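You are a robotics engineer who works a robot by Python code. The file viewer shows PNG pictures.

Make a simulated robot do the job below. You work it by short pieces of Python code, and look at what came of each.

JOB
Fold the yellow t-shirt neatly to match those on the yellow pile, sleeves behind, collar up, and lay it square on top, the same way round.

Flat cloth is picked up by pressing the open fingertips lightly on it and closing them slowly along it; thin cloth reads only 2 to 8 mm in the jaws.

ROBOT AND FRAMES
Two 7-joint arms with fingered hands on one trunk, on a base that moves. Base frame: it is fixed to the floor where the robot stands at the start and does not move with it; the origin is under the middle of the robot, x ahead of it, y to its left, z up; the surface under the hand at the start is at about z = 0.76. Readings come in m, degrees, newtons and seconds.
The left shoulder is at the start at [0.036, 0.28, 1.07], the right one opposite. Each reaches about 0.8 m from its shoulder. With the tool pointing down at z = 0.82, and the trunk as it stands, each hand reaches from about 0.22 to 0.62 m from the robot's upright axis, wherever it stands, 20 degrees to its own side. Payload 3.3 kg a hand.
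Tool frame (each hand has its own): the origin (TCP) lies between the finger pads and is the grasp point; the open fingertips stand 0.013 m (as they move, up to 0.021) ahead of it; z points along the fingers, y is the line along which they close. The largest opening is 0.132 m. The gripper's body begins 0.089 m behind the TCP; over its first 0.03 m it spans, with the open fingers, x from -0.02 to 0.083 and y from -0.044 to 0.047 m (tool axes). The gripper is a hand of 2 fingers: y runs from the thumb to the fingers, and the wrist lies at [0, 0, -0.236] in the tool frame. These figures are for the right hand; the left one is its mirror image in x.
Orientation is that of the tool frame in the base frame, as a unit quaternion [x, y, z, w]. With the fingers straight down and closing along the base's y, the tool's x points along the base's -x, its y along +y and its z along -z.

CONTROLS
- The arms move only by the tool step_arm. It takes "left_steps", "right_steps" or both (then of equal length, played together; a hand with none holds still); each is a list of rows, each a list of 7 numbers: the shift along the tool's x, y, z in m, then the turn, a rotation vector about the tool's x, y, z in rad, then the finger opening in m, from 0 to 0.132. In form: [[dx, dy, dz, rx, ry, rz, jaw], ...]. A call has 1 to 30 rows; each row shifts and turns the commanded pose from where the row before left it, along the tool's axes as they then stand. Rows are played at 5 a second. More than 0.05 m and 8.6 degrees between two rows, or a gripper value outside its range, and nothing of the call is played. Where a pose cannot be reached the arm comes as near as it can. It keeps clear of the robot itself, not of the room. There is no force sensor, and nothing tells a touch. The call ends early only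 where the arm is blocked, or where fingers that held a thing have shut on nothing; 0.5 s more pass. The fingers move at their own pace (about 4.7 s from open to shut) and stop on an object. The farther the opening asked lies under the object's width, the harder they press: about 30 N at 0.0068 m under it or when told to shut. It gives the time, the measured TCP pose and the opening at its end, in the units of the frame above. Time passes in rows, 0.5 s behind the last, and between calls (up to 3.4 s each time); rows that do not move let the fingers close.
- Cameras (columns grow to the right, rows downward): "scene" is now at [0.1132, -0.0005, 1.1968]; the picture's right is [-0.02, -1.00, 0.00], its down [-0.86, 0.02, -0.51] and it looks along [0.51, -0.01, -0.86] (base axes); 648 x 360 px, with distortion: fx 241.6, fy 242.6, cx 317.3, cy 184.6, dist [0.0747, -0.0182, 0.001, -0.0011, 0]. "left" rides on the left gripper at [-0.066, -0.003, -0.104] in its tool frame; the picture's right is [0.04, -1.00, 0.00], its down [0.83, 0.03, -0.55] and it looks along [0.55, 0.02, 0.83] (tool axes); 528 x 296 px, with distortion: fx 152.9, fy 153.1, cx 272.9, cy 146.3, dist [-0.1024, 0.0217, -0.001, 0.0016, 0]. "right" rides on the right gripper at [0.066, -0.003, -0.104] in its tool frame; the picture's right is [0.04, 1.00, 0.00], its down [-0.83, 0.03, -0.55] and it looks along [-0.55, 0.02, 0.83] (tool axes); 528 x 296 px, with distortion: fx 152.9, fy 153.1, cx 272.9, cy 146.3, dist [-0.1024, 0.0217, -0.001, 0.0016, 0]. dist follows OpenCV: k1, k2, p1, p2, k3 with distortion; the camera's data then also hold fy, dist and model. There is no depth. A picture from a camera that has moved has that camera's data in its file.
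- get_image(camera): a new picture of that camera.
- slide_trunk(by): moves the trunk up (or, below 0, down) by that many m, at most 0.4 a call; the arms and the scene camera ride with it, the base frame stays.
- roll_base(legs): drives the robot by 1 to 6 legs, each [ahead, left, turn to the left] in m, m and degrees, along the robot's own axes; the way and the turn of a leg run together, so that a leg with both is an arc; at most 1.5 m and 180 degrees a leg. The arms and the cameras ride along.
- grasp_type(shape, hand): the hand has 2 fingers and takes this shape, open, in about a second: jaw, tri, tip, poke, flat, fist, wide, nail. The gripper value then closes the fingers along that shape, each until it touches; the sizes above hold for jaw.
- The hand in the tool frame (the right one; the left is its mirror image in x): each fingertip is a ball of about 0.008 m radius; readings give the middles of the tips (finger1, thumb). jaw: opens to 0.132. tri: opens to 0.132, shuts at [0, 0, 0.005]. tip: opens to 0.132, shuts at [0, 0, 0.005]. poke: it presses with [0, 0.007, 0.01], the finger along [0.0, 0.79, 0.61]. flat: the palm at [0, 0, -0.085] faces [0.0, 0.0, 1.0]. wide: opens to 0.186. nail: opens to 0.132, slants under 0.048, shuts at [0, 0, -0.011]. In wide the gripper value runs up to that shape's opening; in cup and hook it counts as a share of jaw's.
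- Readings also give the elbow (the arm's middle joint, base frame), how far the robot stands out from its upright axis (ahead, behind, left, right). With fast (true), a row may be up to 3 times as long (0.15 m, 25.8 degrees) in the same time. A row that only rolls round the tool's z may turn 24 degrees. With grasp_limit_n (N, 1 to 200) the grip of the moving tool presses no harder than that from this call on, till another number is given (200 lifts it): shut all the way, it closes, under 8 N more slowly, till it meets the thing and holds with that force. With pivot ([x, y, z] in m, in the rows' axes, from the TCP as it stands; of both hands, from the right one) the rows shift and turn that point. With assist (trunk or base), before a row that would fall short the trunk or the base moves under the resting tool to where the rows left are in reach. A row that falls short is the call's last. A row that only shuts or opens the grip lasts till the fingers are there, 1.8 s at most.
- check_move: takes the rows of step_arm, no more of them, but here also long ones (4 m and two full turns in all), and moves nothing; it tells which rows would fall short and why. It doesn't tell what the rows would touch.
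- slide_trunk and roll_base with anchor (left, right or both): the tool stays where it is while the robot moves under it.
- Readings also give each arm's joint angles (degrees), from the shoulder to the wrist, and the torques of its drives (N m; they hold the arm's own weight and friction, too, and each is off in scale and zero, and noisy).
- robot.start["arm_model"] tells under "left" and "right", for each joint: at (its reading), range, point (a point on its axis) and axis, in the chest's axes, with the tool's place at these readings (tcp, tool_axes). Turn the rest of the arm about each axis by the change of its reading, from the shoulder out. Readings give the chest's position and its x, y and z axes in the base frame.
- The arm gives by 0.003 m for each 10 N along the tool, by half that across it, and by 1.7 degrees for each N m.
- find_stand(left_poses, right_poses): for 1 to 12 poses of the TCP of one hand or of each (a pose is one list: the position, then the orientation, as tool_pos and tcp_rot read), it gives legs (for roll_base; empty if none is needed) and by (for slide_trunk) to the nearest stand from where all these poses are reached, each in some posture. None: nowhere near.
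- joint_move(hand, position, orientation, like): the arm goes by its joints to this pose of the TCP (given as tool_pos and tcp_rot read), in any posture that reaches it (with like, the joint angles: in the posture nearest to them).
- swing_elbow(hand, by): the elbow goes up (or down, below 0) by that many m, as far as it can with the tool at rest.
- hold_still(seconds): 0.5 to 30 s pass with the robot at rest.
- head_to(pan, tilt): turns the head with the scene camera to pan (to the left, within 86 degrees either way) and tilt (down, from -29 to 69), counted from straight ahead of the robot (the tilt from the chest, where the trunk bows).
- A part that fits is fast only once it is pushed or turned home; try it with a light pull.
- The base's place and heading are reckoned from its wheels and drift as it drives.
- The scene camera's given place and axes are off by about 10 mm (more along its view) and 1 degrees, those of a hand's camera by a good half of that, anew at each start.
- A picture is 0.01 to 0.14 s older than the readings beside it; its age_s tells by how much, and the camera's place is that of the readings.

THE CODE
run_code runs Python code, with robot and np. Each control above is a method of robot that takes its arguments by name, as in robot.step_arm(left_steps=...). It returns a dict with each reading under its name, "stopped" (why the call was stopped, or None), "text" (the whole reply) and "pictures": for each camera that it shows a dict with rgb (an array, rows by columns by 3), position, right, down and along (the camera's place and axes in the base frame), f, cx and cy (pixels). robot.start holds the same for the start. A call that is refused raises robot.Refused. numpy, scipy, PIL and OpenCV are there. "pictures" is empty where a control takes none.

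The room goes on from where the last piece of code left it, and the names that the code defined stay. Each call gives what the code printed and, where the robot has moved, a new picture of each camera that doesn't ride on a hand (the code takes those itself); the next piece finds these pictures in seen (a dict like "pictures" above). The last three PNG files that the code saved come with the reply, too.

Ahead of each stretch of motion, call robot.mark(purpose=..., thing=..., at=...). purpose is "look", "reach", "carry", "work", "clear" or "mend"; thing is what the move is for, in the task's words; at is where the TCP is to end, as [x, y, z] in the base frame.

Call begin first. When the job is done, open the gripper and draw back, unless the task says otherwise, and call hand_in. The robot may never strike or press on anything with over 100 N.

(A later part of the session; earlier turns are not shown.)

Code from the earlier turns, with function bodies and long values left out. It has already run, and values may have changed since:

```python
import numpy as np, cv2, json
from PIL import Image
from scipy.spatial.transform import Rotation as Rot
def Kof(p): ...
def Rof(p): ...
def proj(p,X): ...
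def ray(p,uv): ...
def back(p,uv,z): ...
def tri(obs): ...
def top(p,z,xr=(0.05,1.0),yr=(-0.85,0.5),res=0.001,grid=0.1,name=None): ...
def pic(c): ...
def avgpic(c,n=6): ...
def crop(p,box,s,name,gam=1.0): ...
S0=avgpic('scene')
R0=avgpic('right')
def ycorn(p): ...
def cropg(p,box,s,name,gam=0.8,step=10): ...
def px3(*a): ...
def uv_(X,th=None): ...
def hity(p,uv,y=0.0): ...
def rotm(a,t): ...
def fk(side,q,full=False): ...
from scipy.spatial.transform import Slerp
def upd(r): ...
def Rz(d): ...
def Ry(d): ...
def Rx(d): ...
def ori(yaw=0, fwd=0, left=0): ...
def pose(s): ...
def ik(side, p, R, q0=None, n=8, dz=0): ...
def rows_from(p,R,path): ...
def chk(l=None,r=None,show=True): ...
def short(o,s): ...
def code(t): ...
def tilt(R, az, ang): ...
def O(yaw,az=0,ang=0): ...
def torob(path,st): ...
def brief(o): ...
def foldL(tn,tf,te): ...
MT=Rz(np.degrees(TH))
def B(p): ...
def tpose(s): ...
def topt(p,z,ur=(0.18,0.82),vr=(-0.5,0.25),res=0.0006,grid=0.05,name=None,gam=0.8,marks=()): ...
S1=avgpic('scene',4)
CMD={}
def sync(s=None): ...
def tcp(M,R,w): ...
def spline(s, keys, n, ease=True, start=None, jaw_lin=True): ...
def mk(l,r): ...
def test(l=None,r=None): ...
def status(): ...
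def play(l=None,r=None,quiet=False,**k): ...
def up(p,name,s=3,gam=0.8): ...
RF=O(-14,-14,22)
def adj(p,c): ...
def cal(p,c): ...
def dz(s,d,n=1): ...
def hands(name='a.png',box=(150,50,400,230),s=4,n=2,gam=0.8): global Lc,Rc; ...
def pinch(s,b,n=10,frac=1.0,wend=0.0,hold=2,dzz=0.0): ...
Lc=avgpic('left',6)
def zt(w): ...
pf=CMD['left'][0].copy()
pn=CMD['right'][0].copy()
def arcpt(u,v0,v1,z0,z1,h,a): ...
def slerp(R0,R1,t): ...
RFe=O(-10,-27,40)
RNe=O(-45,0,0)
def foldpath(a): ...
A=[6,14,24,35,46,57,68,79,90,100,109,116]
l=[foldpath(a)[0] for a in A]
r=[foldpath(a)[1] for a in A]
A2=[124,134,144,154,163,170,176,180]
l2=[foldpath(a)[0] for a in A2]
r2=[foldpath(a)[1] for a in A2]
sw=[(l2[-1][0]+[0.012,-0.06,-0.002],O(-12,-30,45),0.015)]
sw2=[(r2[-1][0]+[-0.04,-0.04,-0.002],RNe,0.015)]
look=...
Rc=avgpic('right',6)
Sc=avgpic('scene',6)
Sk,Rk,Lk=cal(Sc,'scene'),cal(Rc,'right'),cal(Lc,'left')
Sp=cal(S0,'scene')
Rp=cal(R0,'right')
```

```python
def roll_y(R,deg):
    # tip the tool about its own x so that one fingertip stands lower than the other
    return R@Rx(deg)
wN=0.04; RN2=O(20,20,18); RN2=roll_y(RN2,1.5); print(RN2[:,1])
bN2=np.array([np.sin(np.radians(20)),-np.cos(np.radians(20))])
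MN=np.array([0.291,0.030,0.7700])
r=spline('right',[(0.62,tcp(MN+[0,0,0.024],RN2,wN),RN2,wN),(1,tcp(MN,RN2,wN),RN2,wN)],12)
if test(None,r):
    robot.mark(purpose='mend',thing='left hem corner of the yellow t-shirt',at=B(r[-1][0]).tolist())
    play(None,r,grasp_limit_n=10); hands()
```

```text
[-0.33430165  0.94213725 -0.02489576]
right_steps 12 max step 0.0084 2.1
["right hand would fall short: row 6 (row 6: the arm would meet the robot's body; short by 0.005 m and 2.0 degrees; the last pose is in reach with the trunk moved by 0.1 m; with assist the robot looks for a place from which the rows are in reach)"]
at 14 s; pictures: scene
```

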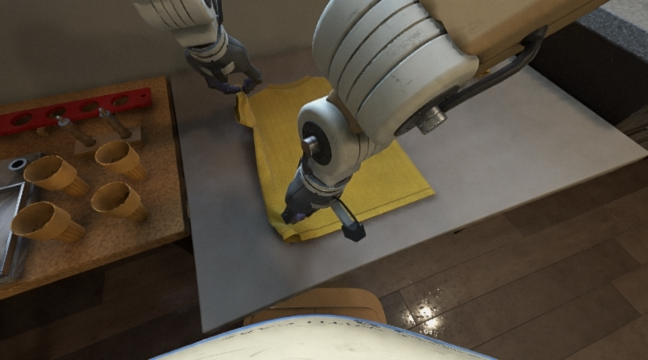

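```python
def okq(l=None,r=None):
    o=robot.check_move(**mk(l,r)); return 'every row is in reach' in o
for yaw in (20,28,35,42):
    row=[]
    for lean in (8,12,16,20,24):
        R=roll_y(O(yaw,yaw,lean),1.5)
        r=spline('right',[(0.62,tcp(MN+[0,0,0.024],R,wN),R,wN),(1,tcp(MN,R,wN),R,wN)],12)
        row.append(okq(None,r))
    print(yaw,row)
```

```text
20 [False, False, False, False, False]
28 [False, True, True, True, False]
35 [False, True, True, True, True]
42 [False, True, True, True, True]
at 14 s; pictures: scene
```

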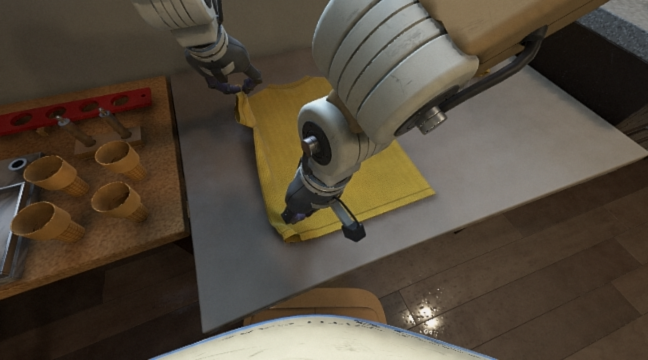

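```python
RN2=roll_y(O(28,28,16),1.5); bN2=np.array([np.sin(np.radians(28)),-np.cos(np.radians(28))])
MN=np.array([0.294,0.0305,0.7698])
r=spline('right',[(0.62,tcp(MN+[0,0,0.024],RN2,wN),RN2,wN),(1,tcp(MN,RN2,wN),RN2,wN)],12)
if test(None,r):
    robot.mark(purpose='mend',thing='left hem corner of the yellow t-shirt',at=B(r[-1][0]).tolist())
    play(None,r,grasp_limit_n=10); hands()
```

```text
right_steps 12 max step 0.0083 2.9
['every row is in reach']
t 17.8 chest [0.0249, 0.0754, 1.0701]
left tcp [0.591  0.0245 0.8547] err mm [ 0.3  0.2 -0.1] deg [0. 0. 0.] w 0.0113 tips [[0.593, 0.0299, 0.8528], [0.59, 0.0157, 0.8538]]
   tipsT [[0.0001, 0.0058, 0.0016], [-0.0003, -0.0087, 0.0018]] q [120.6, 12.4, -117.8, 91.5, -61.3, -2.5, -93.7] tq [13.53, 0.24, 4.29, -2.75, 0.08, -0.38, 0.15]
right tcp [0.2923 0.0301 0.7765] err mm [-0.4  0.2  1.7] deg [-0.1  0.3 -0.2] w 0.0401 tips [[0.2807, 0.0551, 0.7696], [0.3064, 0.0054, 0.7732]]
   tipsT [[0.0005, 0.0277, 0.0063], [0.0, -0.0283, 0.0041]] q [99.8, -17.0, -92.4, 111.1, -83.2, -12.5, 80.6] tq [9.83, 0.54, 5.42, -0.68, -0.08, -0.38, -0.05]
at 18 s; pictures: scene, a.png
```

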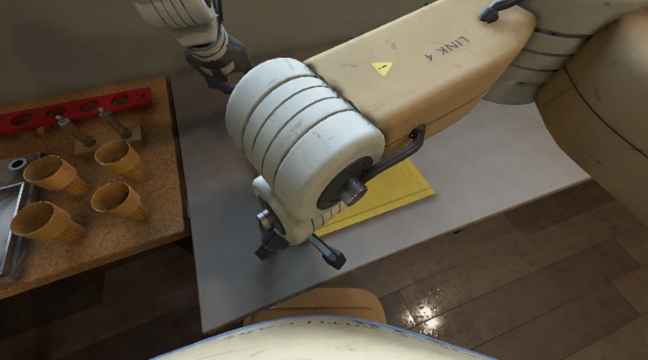

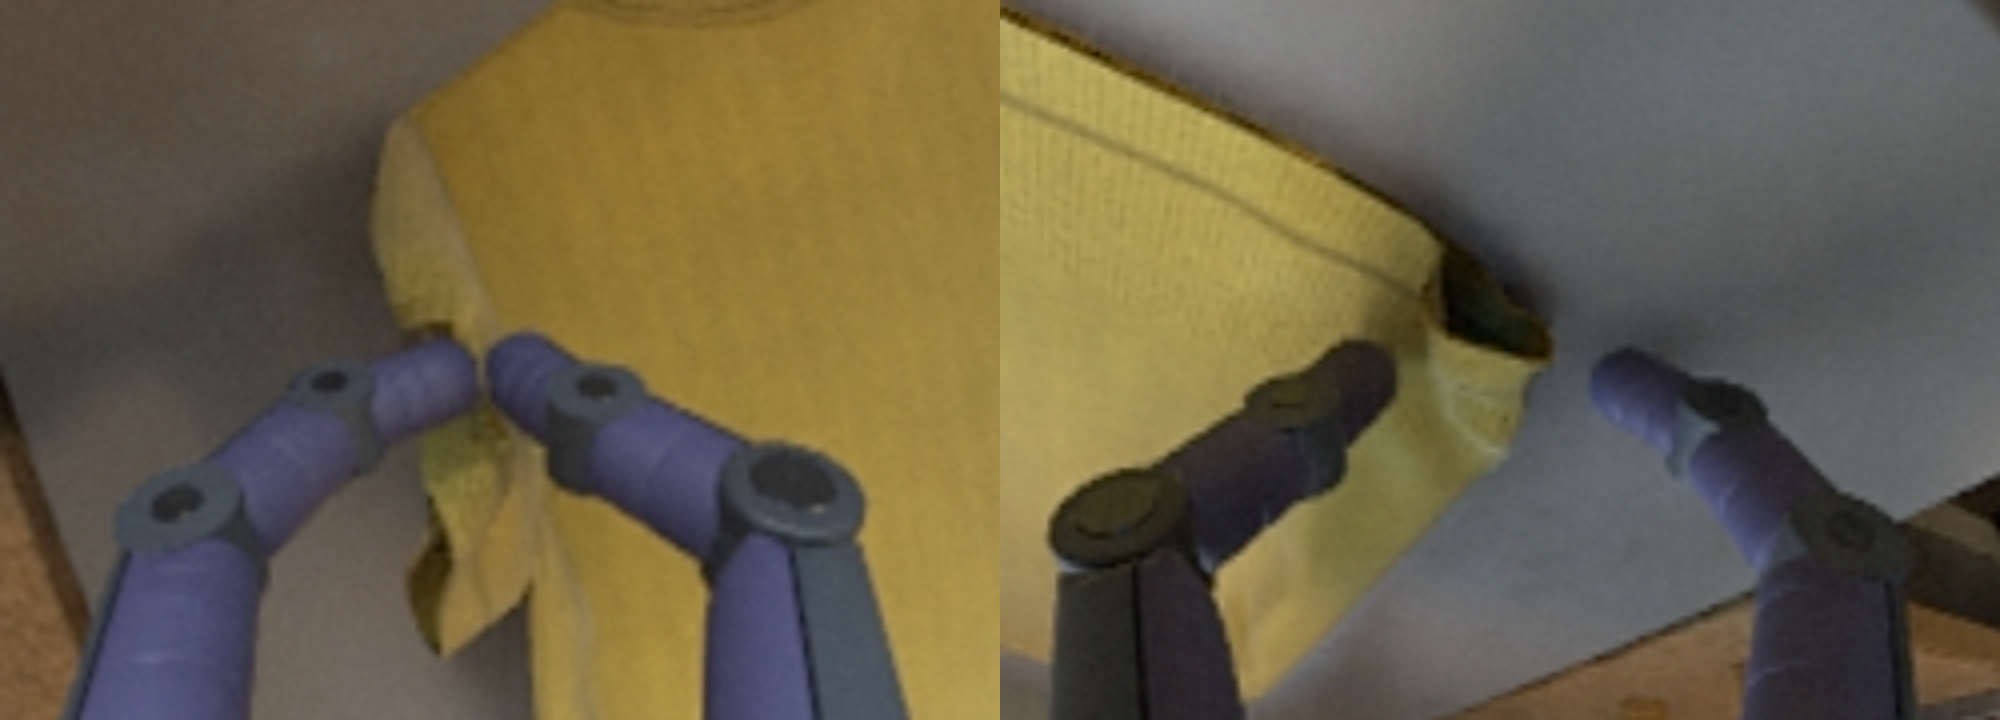

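```python
robot.mark(purpose='mend',thing='pinch left hem corner of the yellow t-shirt',at=B(CMD['right'][0]+np.r_[bN2*0.011,0]).tolist())
play(None,pinch('right',bN2,10,frac=0.62,dzz=0.0),grasp_limit_n=10)
hands()
```

```text
t 20.9 chest [0.0248, 0.0754, 1.0711]
left tcp [0.5909 0.0245 0.8546] err mm [ 0.2  0.2 -0.2] deg [-0.   0.   0.1] w 0.0113 tips [[0.5929, 0.0299, 0.8527], [0.59, 0.0157, 0.8538]]
   tipsT [[0.0001, 0.0058, 0.0016], [-0.0003, -0.0087, 0.0018]] q [120.5, 12.4, -117.9, 91.5, -61.2, -2.6, -93.7] tq [13.59, 0.05, 4.08, -2.58, 0.07, -0.4, 0.12]
right tcp [0.2976 0.0204 0.7771] err mm [-0.3  0.3  2.3] deg [ 0.   0.4 -0.2] w 0.0067 tips [[0.2953, 0.0265, 0.7739], [0.3032, 0.0121, 0.7732]]
   tipsT [[0.0001, 0.0065, 0.0032], [0.0, -0.0099, 0.0043]] q [108.0, -15.7, -99.3, 113.1, -71.9, -8.8, 81.3] tq [10.17, 1.82, 5.26, -1.01, -0.08, -0.3, -0.08]
at 21 s; pictures: scene, a.png
```

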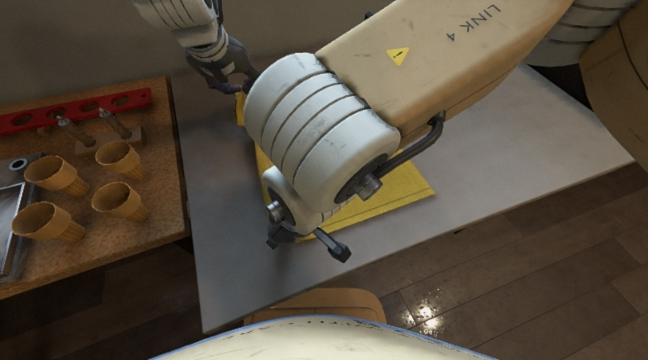

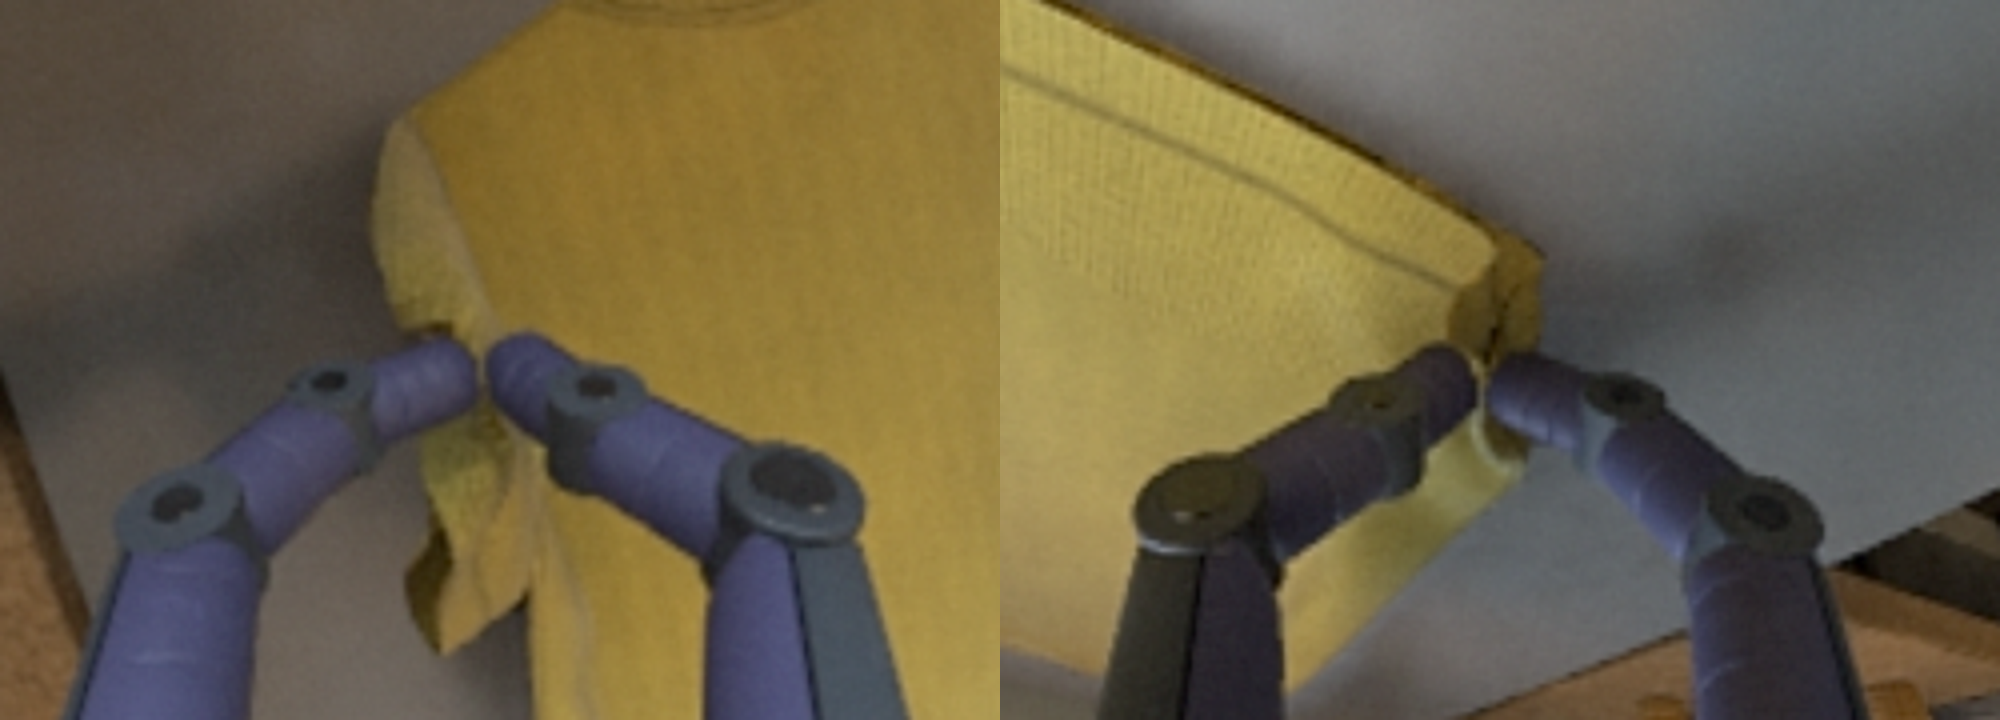

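```python
Rc=avgpic('right',8); crop(Rc,(235,90,315,190),12,'a.png',0.8)
Lc=avgpic('left',4); Lk=cal(Lc,'left'); topt(Lk,0.763,ur=(0.22,0.74),vr=(-0.40,0.14),res=0.0005,name='b.png',grid=0.02)
```

```text
at 21 s; pictures: a.png, b.png
```

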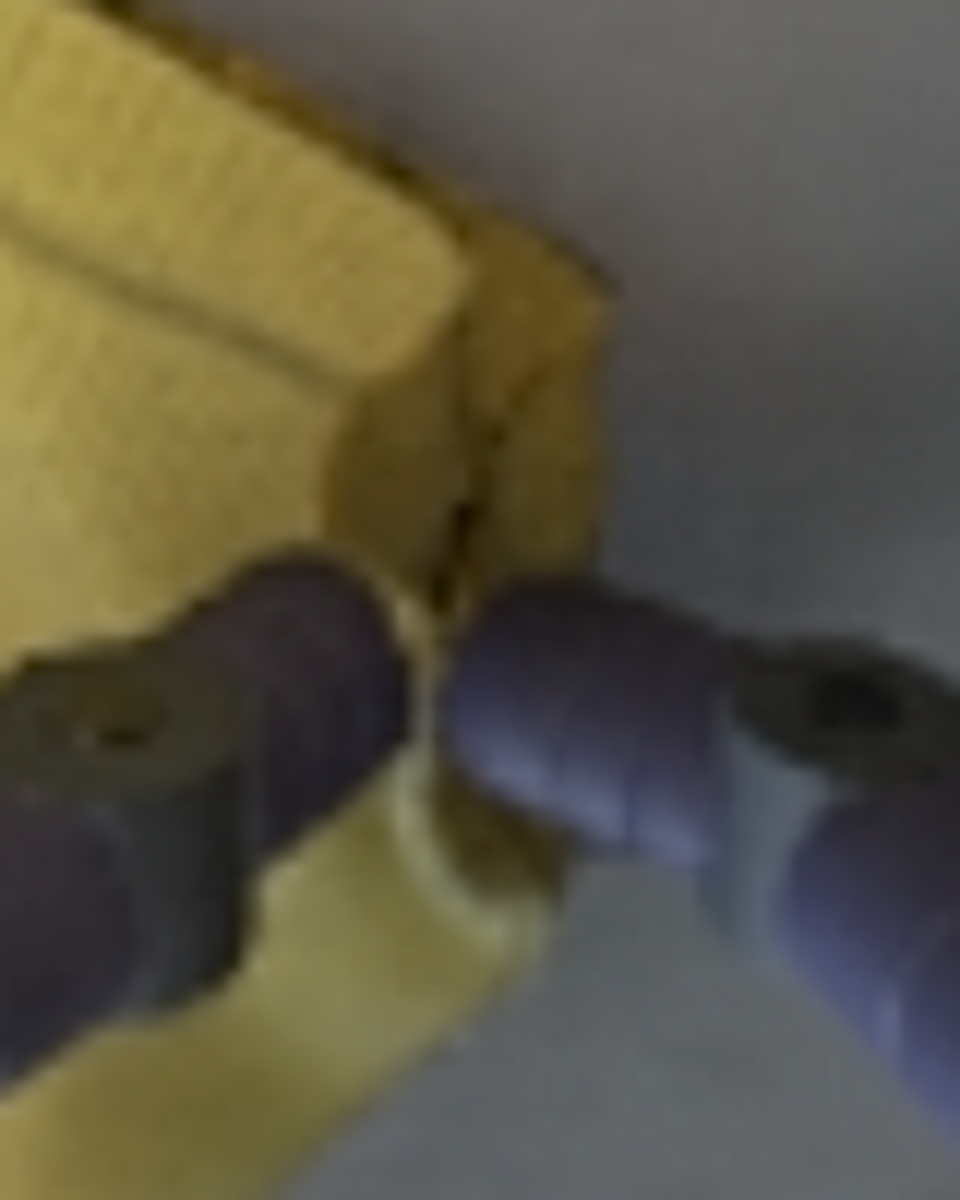

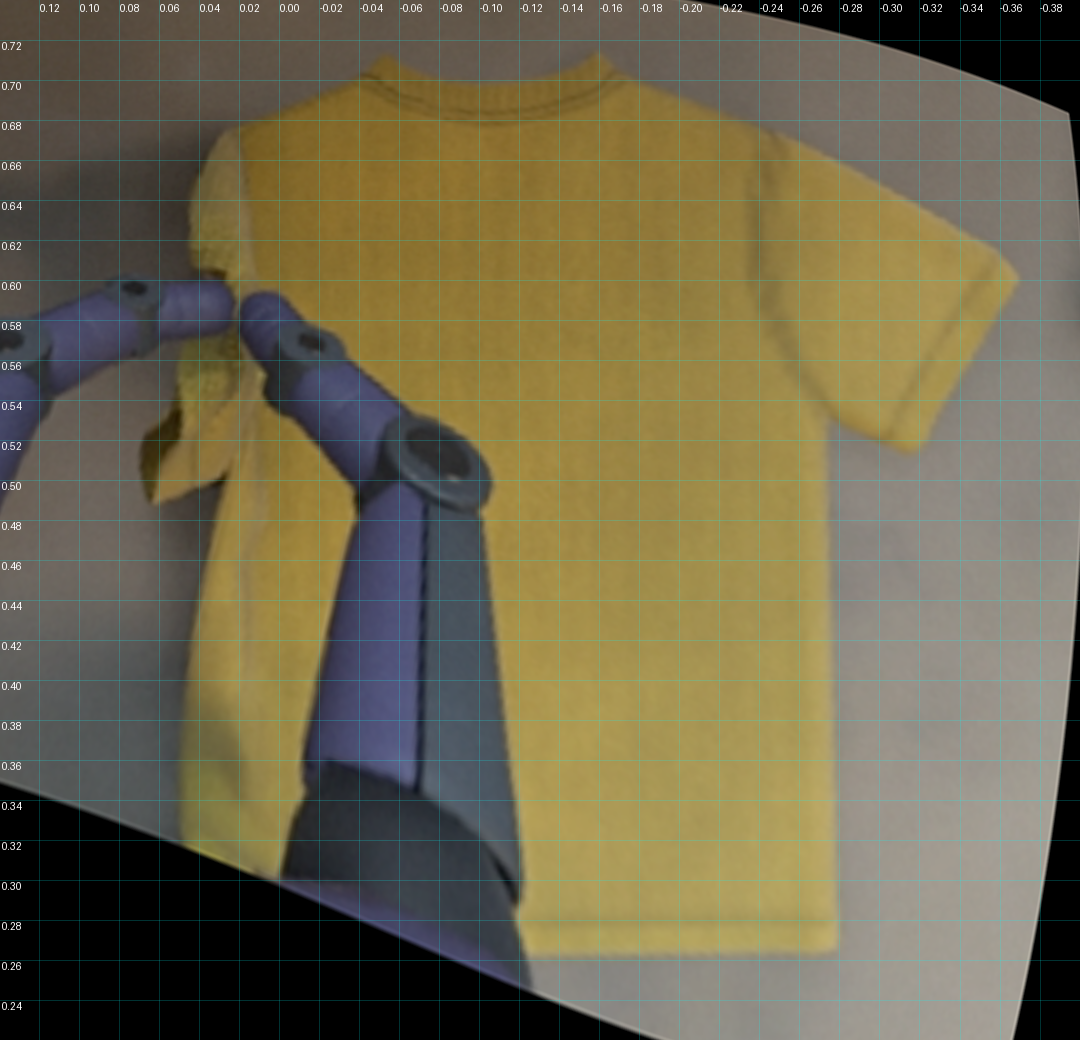

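```python
pn,Rn0,_=CMD['right']; pf0,Rf0,_=CMD['left']
RNe=O(-15,0,0)
lk=[(0.5,(0.592,-0.015,0.866),slerp(Rf0,RFe,0.25),0),(1,(0.592,-0.075,0.848),slerp(Rf0,RFe,0.65),0)]
rk=[(0.25,(0.297,0.014,0.795),slerp(Rn0,RNe,0.08),0),(0.6,(0.293,-0.012,0.812),slerp(Rn0,RNe,0.35),0),(1,(0.29,-0.046,0.806),slerp(Rn0,RNe,0.7),0)]
l=spline('left',lk,14); r=spline('right',rk,14)
if test(l,r):
    robot.mark(purpose='work',thing='fold the left side of the yellow t-shirt in',at=B((0.592,-0.12,0.781)).tolist())
    play(l,r); look()
```

```text
left_steps 14 max step 0.0104 1.0
right_steps 14 max step 0.0093 3.5
['every row is in reach']
t 24.9 chest [0.0249, 0.0747, 1.0715]
left tcp [ 0.592  -0.0741  0.8486] err mm [0.  0.9 0.6] deg [-0.1  0.1 -0.1] w 0.0113 tips [[0.5941, -0.069, 0.8464], [0.5912, -0.083, 0.8486]]
   tipsT [[0.0001, 0.0058, 0.0016], [-0.0003, -0.0087, 0.0018]] q [115.2, -1.9, -117.2, 77.4, -57.5, -8.4, -90.1] tq [13.97, 0.85, 3.62, -3.23, 0.17, -0.43, 0.08]
right tcp [ 0.2898 -0.0464  0.8083] err mm [-0.2 -0.4  2.3] deg [ 0.1  0.3 -0.2] w 0.0067 tips [[0.2902, -0.0399, 0.8052], [0.2897, -0.0563, 0.8039]]
   tipsT [[0.0001, 0.0065, 0.0032], [0.0, -0.0099, 0.0043]] q [118.4, -6.6, -102.2, 114.2, -66.7, 11.0, 104.0] tq [10.92, 2.71, 4.83, -1.68, -0.11, -0.17, -0.08]
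at 25 s; pictures: scene, a.png, b.png, c.png
```

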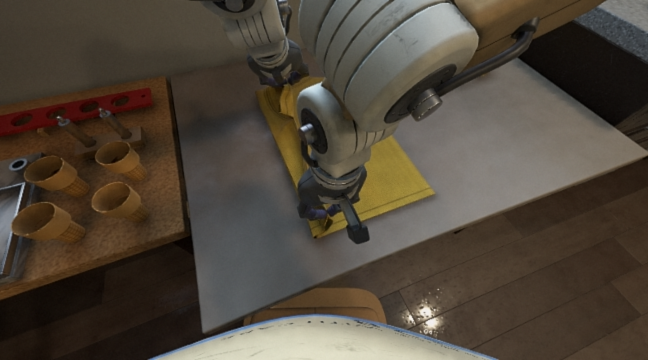

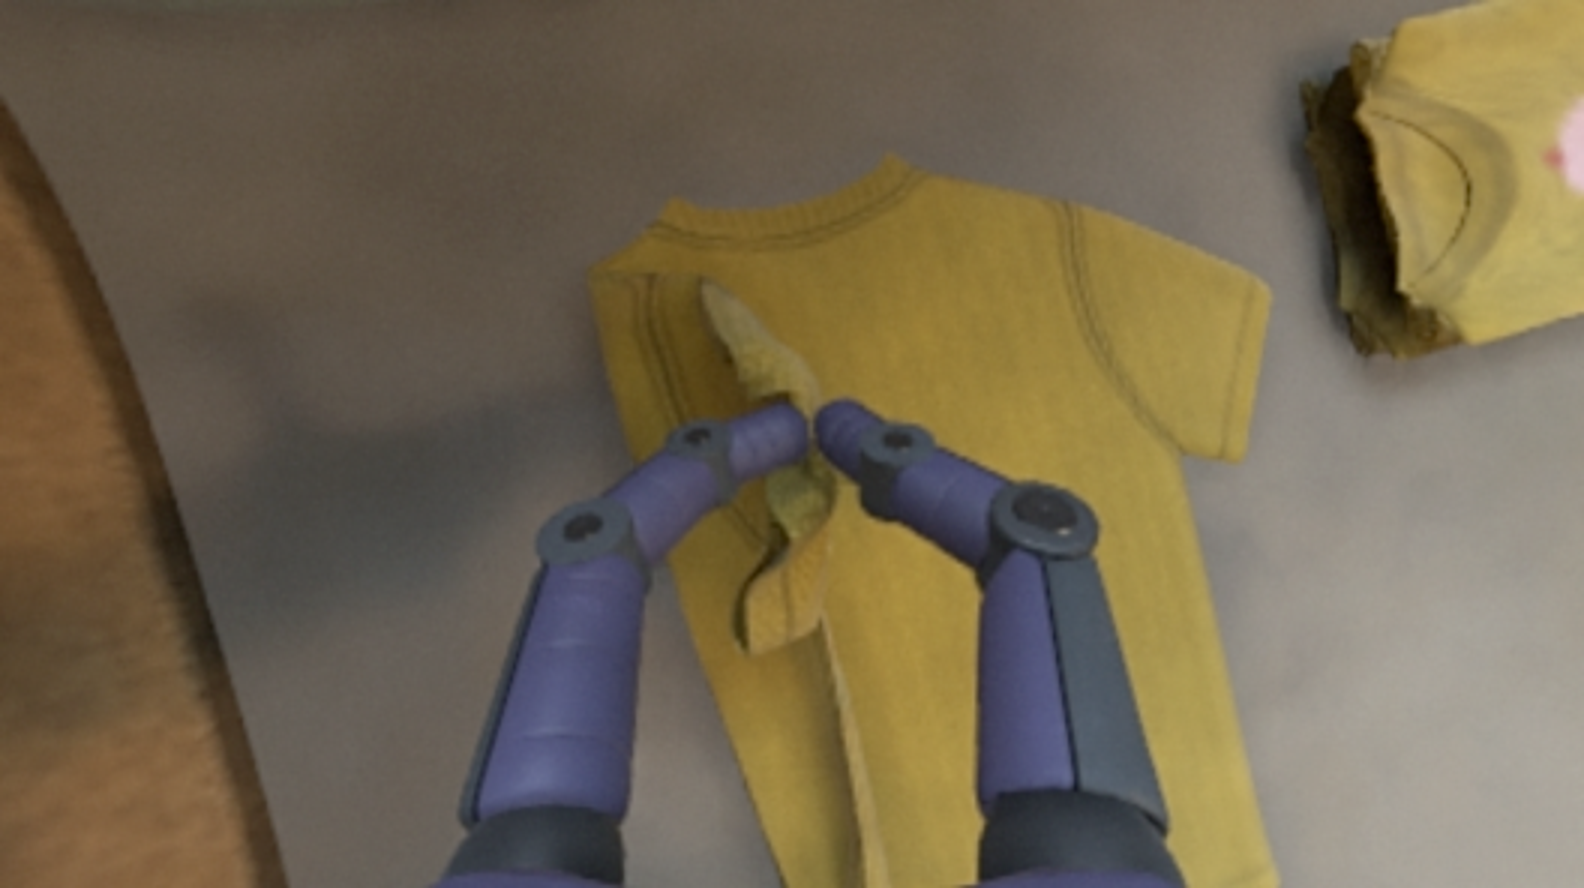

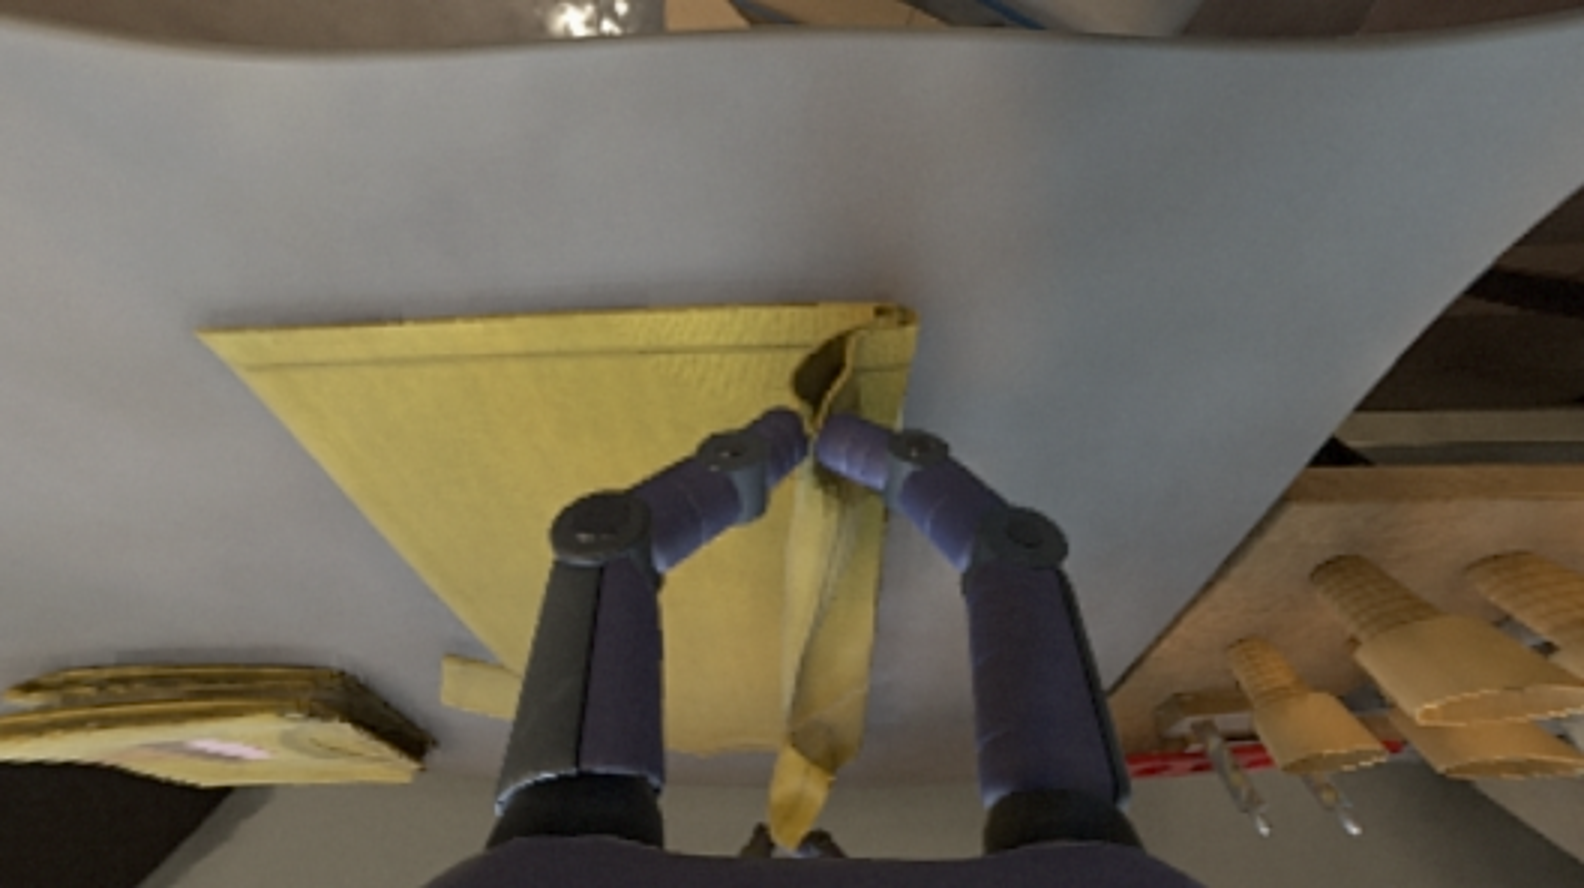

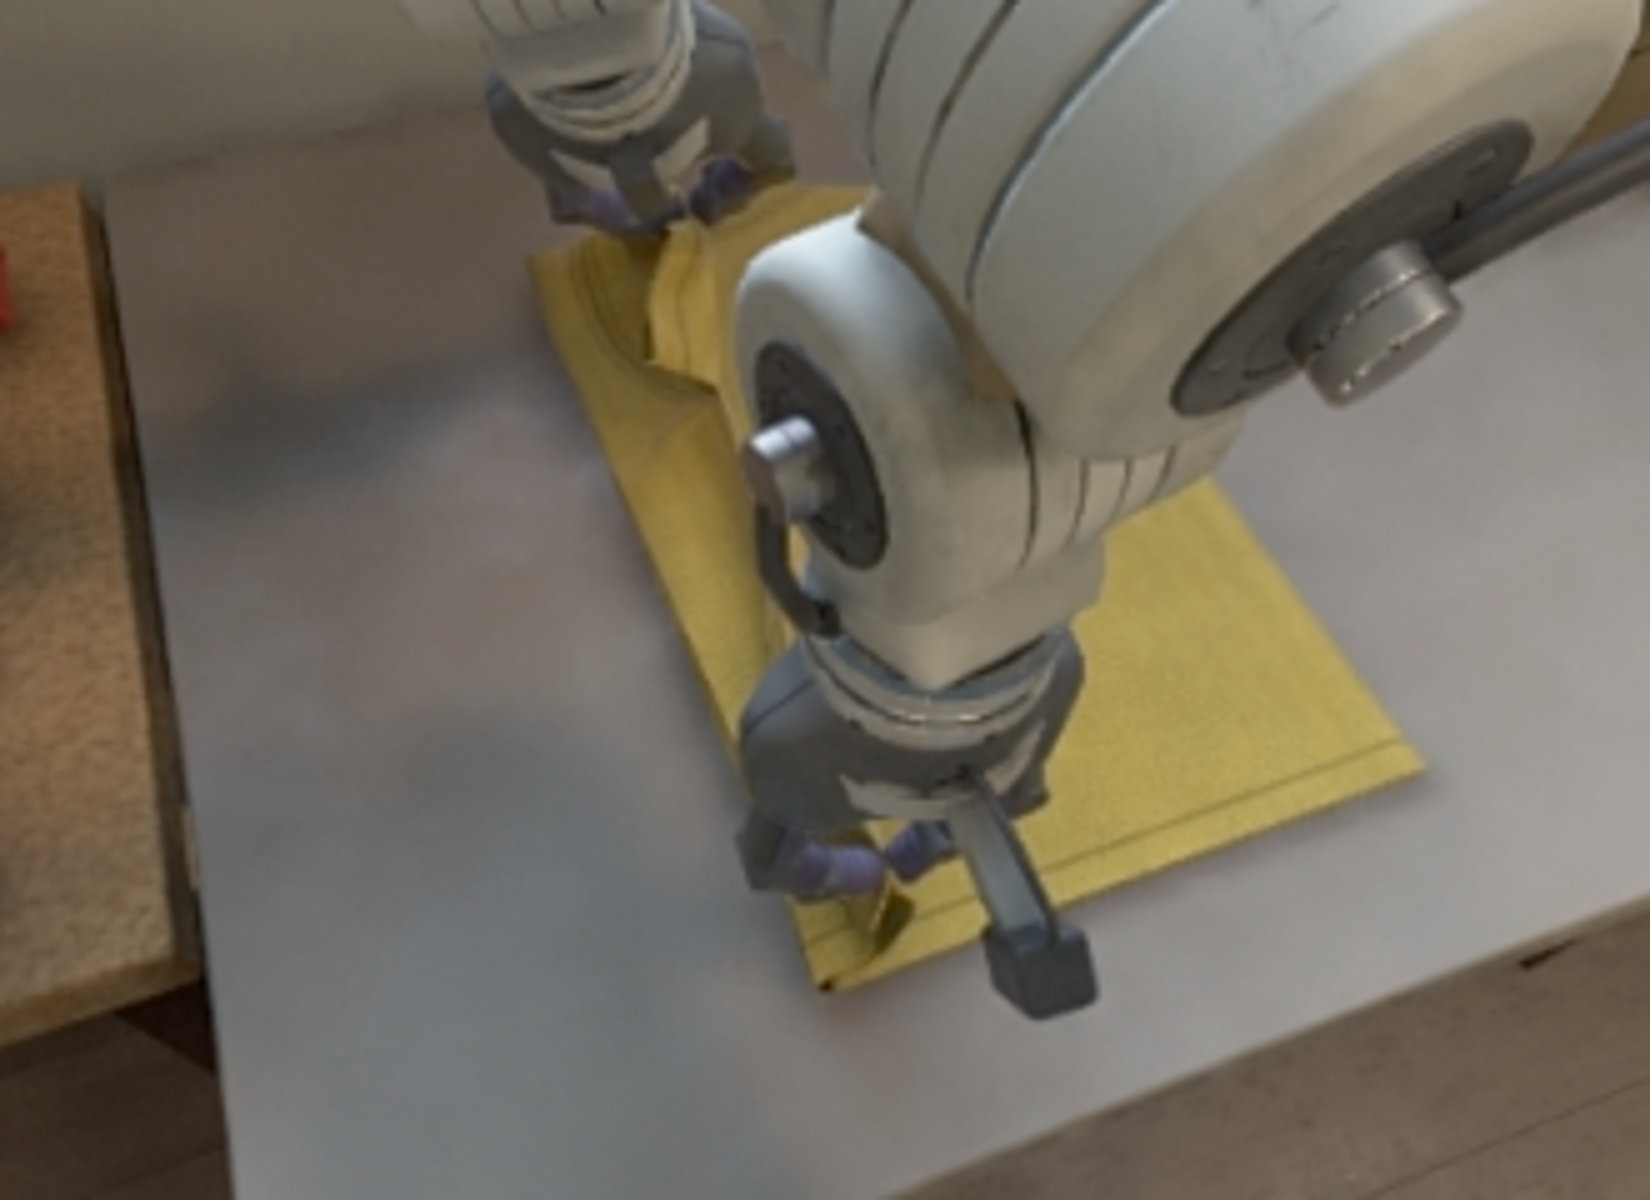

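```python
def tops(z=0.764,ur=(0.22,0.74),vr=(-0.40,0.10),res=0.0007,cams=('scene','left','right'),name='a.png',marks=(),grid=0.02,gam=0.7):
    ims=[topt(cal({'scene':Sc,'left':Lc,'right':Rc}[c],c),z,ur=ur,vr=vr,res=res,grid=grid,marks=marks,gam=gam) for c in cams]
    im=Image.new('RGB',(sum(i.width for i in ims),ims[0].height))
    x=0
    for i in ims: im.paste(i,(x,0)); x+=i.width
    im.save(name)
def bp(c,uvs,z=0.764):
    p=cal({'scene':Sc,'left':Lc,'right':Rc}[c],c); return (back(p,uvs,z)@MT).round(4)
tops(vr=(-0.32,0.06),res=0.0006)
print(bp('left',[px3(588,270),px3(672,570),px3(783,886),px3(672,197),px3(894,153),px3(1277,886)]))
print(bp('right',[px3(919,315),px3(886,520),px3(866,720),px3(196,330)]))
```

```text
[[ 0.6885 -0.0097  0.764 ]
 [ 0.5525 -0.0109  0.764 ]
 [ 0.3906 -0.014   0.764 ]
 [ 0.7126 -0.0533  0.764 ]
 [ 0.7133 -0.1607  0.764 ]
 [ 0.2683 -0.2757  0.764 ]]
[[ 0.2706 -0.0129  0.764 ]
 [ 0.369  -0.0154  0.764 ]
 [ 0.6107 -0.0093  0.764 ]
 [ 0.269  -0.2734  0.764 ]]
at 25 s; pictures: a.png
```

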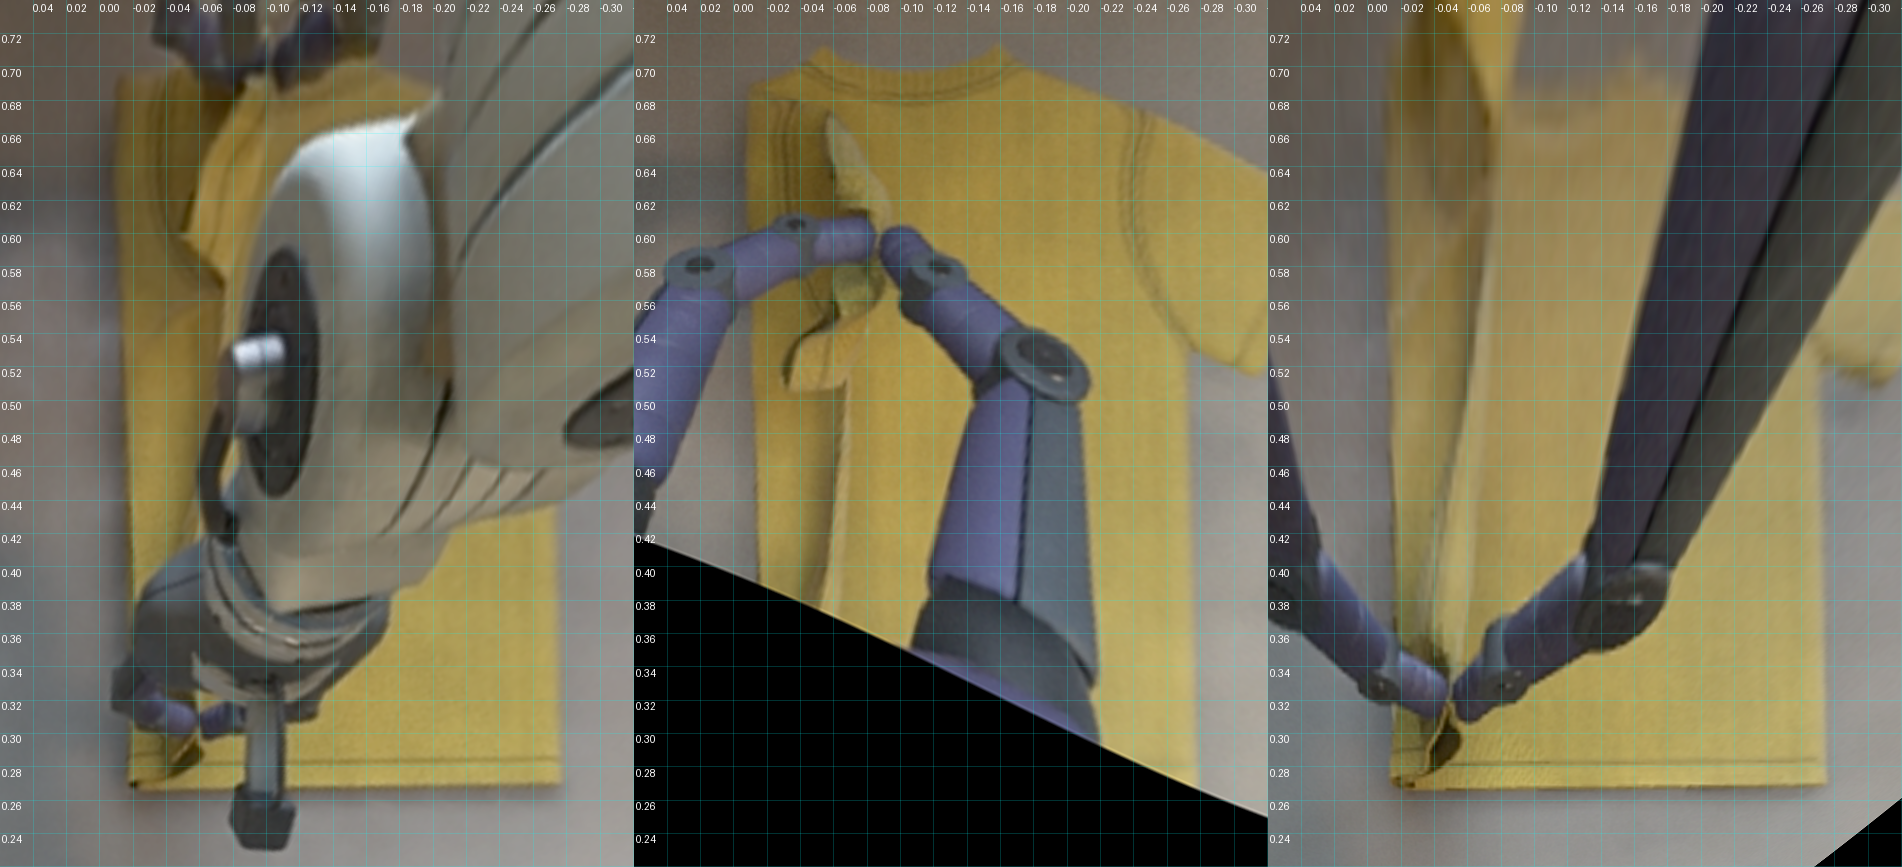

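```python
pn,Rn0,_=CMD['right']; pf0,Rf0,_=CMD['left']
RFe=O(-12,-24,38)
lk=[(0.5,(0.592,-0.116,0.815),slerp(Rf0,RFe,0.6),0),(1,(0.591,-0.135,0.781),RFe,0)]
rk=[(0.5,(0.289,-0.069,0.795),slerp(Rn0,RNe,0.6),0),(1,(0.287,-0.081,0.780),RNe,0)]
l=spline('left',lk,9); r=spline('right',rk,9)
if test(l+[(l[-1][0]+[0.008,-0.05,0],O(-14,-26,42),0.015)],r+[r[-1]]):
    play(l,r); look(); tops(vr=(-0.32,0.06),res=0.0006,name='c.png')
```

```text
left_steps 10 max step 0.0506 4.5
right_steps 10 max step 0.0066 2.3
["left hand would fall short: row 10 (row 10: the arm would meet the robot's body; short by 0.007 m and 1.0 degrees; no clear posture reaches the last pose from here; it does with the base 0.1 m ahead and 0.0 to the left; it does with the tool turned by [-11.0, -2.0, -10.0] degrees about the base axes; with assist the robot looks for a place from which the rows are in reach)"]
at 25 s; pictures: scene
```

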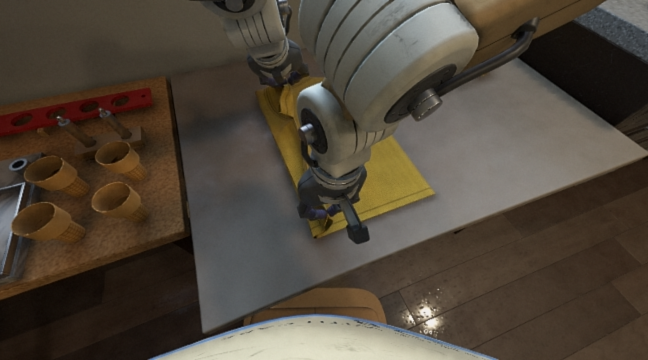

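```python
RFe=O(-15,-28,39)
lk=[(0.5,(0.592,-0.116,0.815),slerp(Rf0,RFe,0.6),0),(1,(0.591,-0.135,0.781),RFe,0)]
l=spline('left',lk,9)
if test(l+[(l[-1][0]+[0.008,-0.05,0],O(-20,-33,45),0.015)],r+[r[-1]]):
    play(l,r); look(); tops(vr=(-0.32,0.06),res=0.0006,name='c.png')
```

```text
left_steps 10 max step 0.0506 7.8
right_steps 10 max step 0.0066 2.3
['every row is in reach']
t 27.5 chest [0.0251, 0.0742, 1.071]
left tcp [ 0.5914 -0.1353  0.7811] err mm [ 0.4 -0.3  0.1] deg [0.  0.1 0.1] w 0.0113 tips [[0.5939, -0.1303, 0.779], [0.59, -0.144, 0.7811]]
   tipsT [[0.0001, 0.0058, 0.0016], [-0.0003, -0.0087, 0.0018]] q [102.3, -13.3, -120.4, 58.7, -50.8, -13.4, -98.9] tq [14.51, 0.88, 3.2, -2.76, 0.31, -0.46, 0.09]
right tcp [ 0.2861 -0.0812  0.7821] err mm [-0.9 -0.2  2.1] deg [-0.1  0.4 -0.1] w 0.0067 tips [[0.2877, -0.0749, 0.7789], [0.2835, -0.0908, 0.7778]]
   tipsT [[0.0001, 0.0065, 0.0032], [0.0, -0.0099, 0.0043]] q [113.6, -2.1, -106.0, 112.6, -67.6, 11.8, 109.5] tq [11.76, 1.51, 4.84, -1.38, -0.08, -0.08, -0.09]
at 28 s; pictures: scene, a.png, b.png, c.png
```

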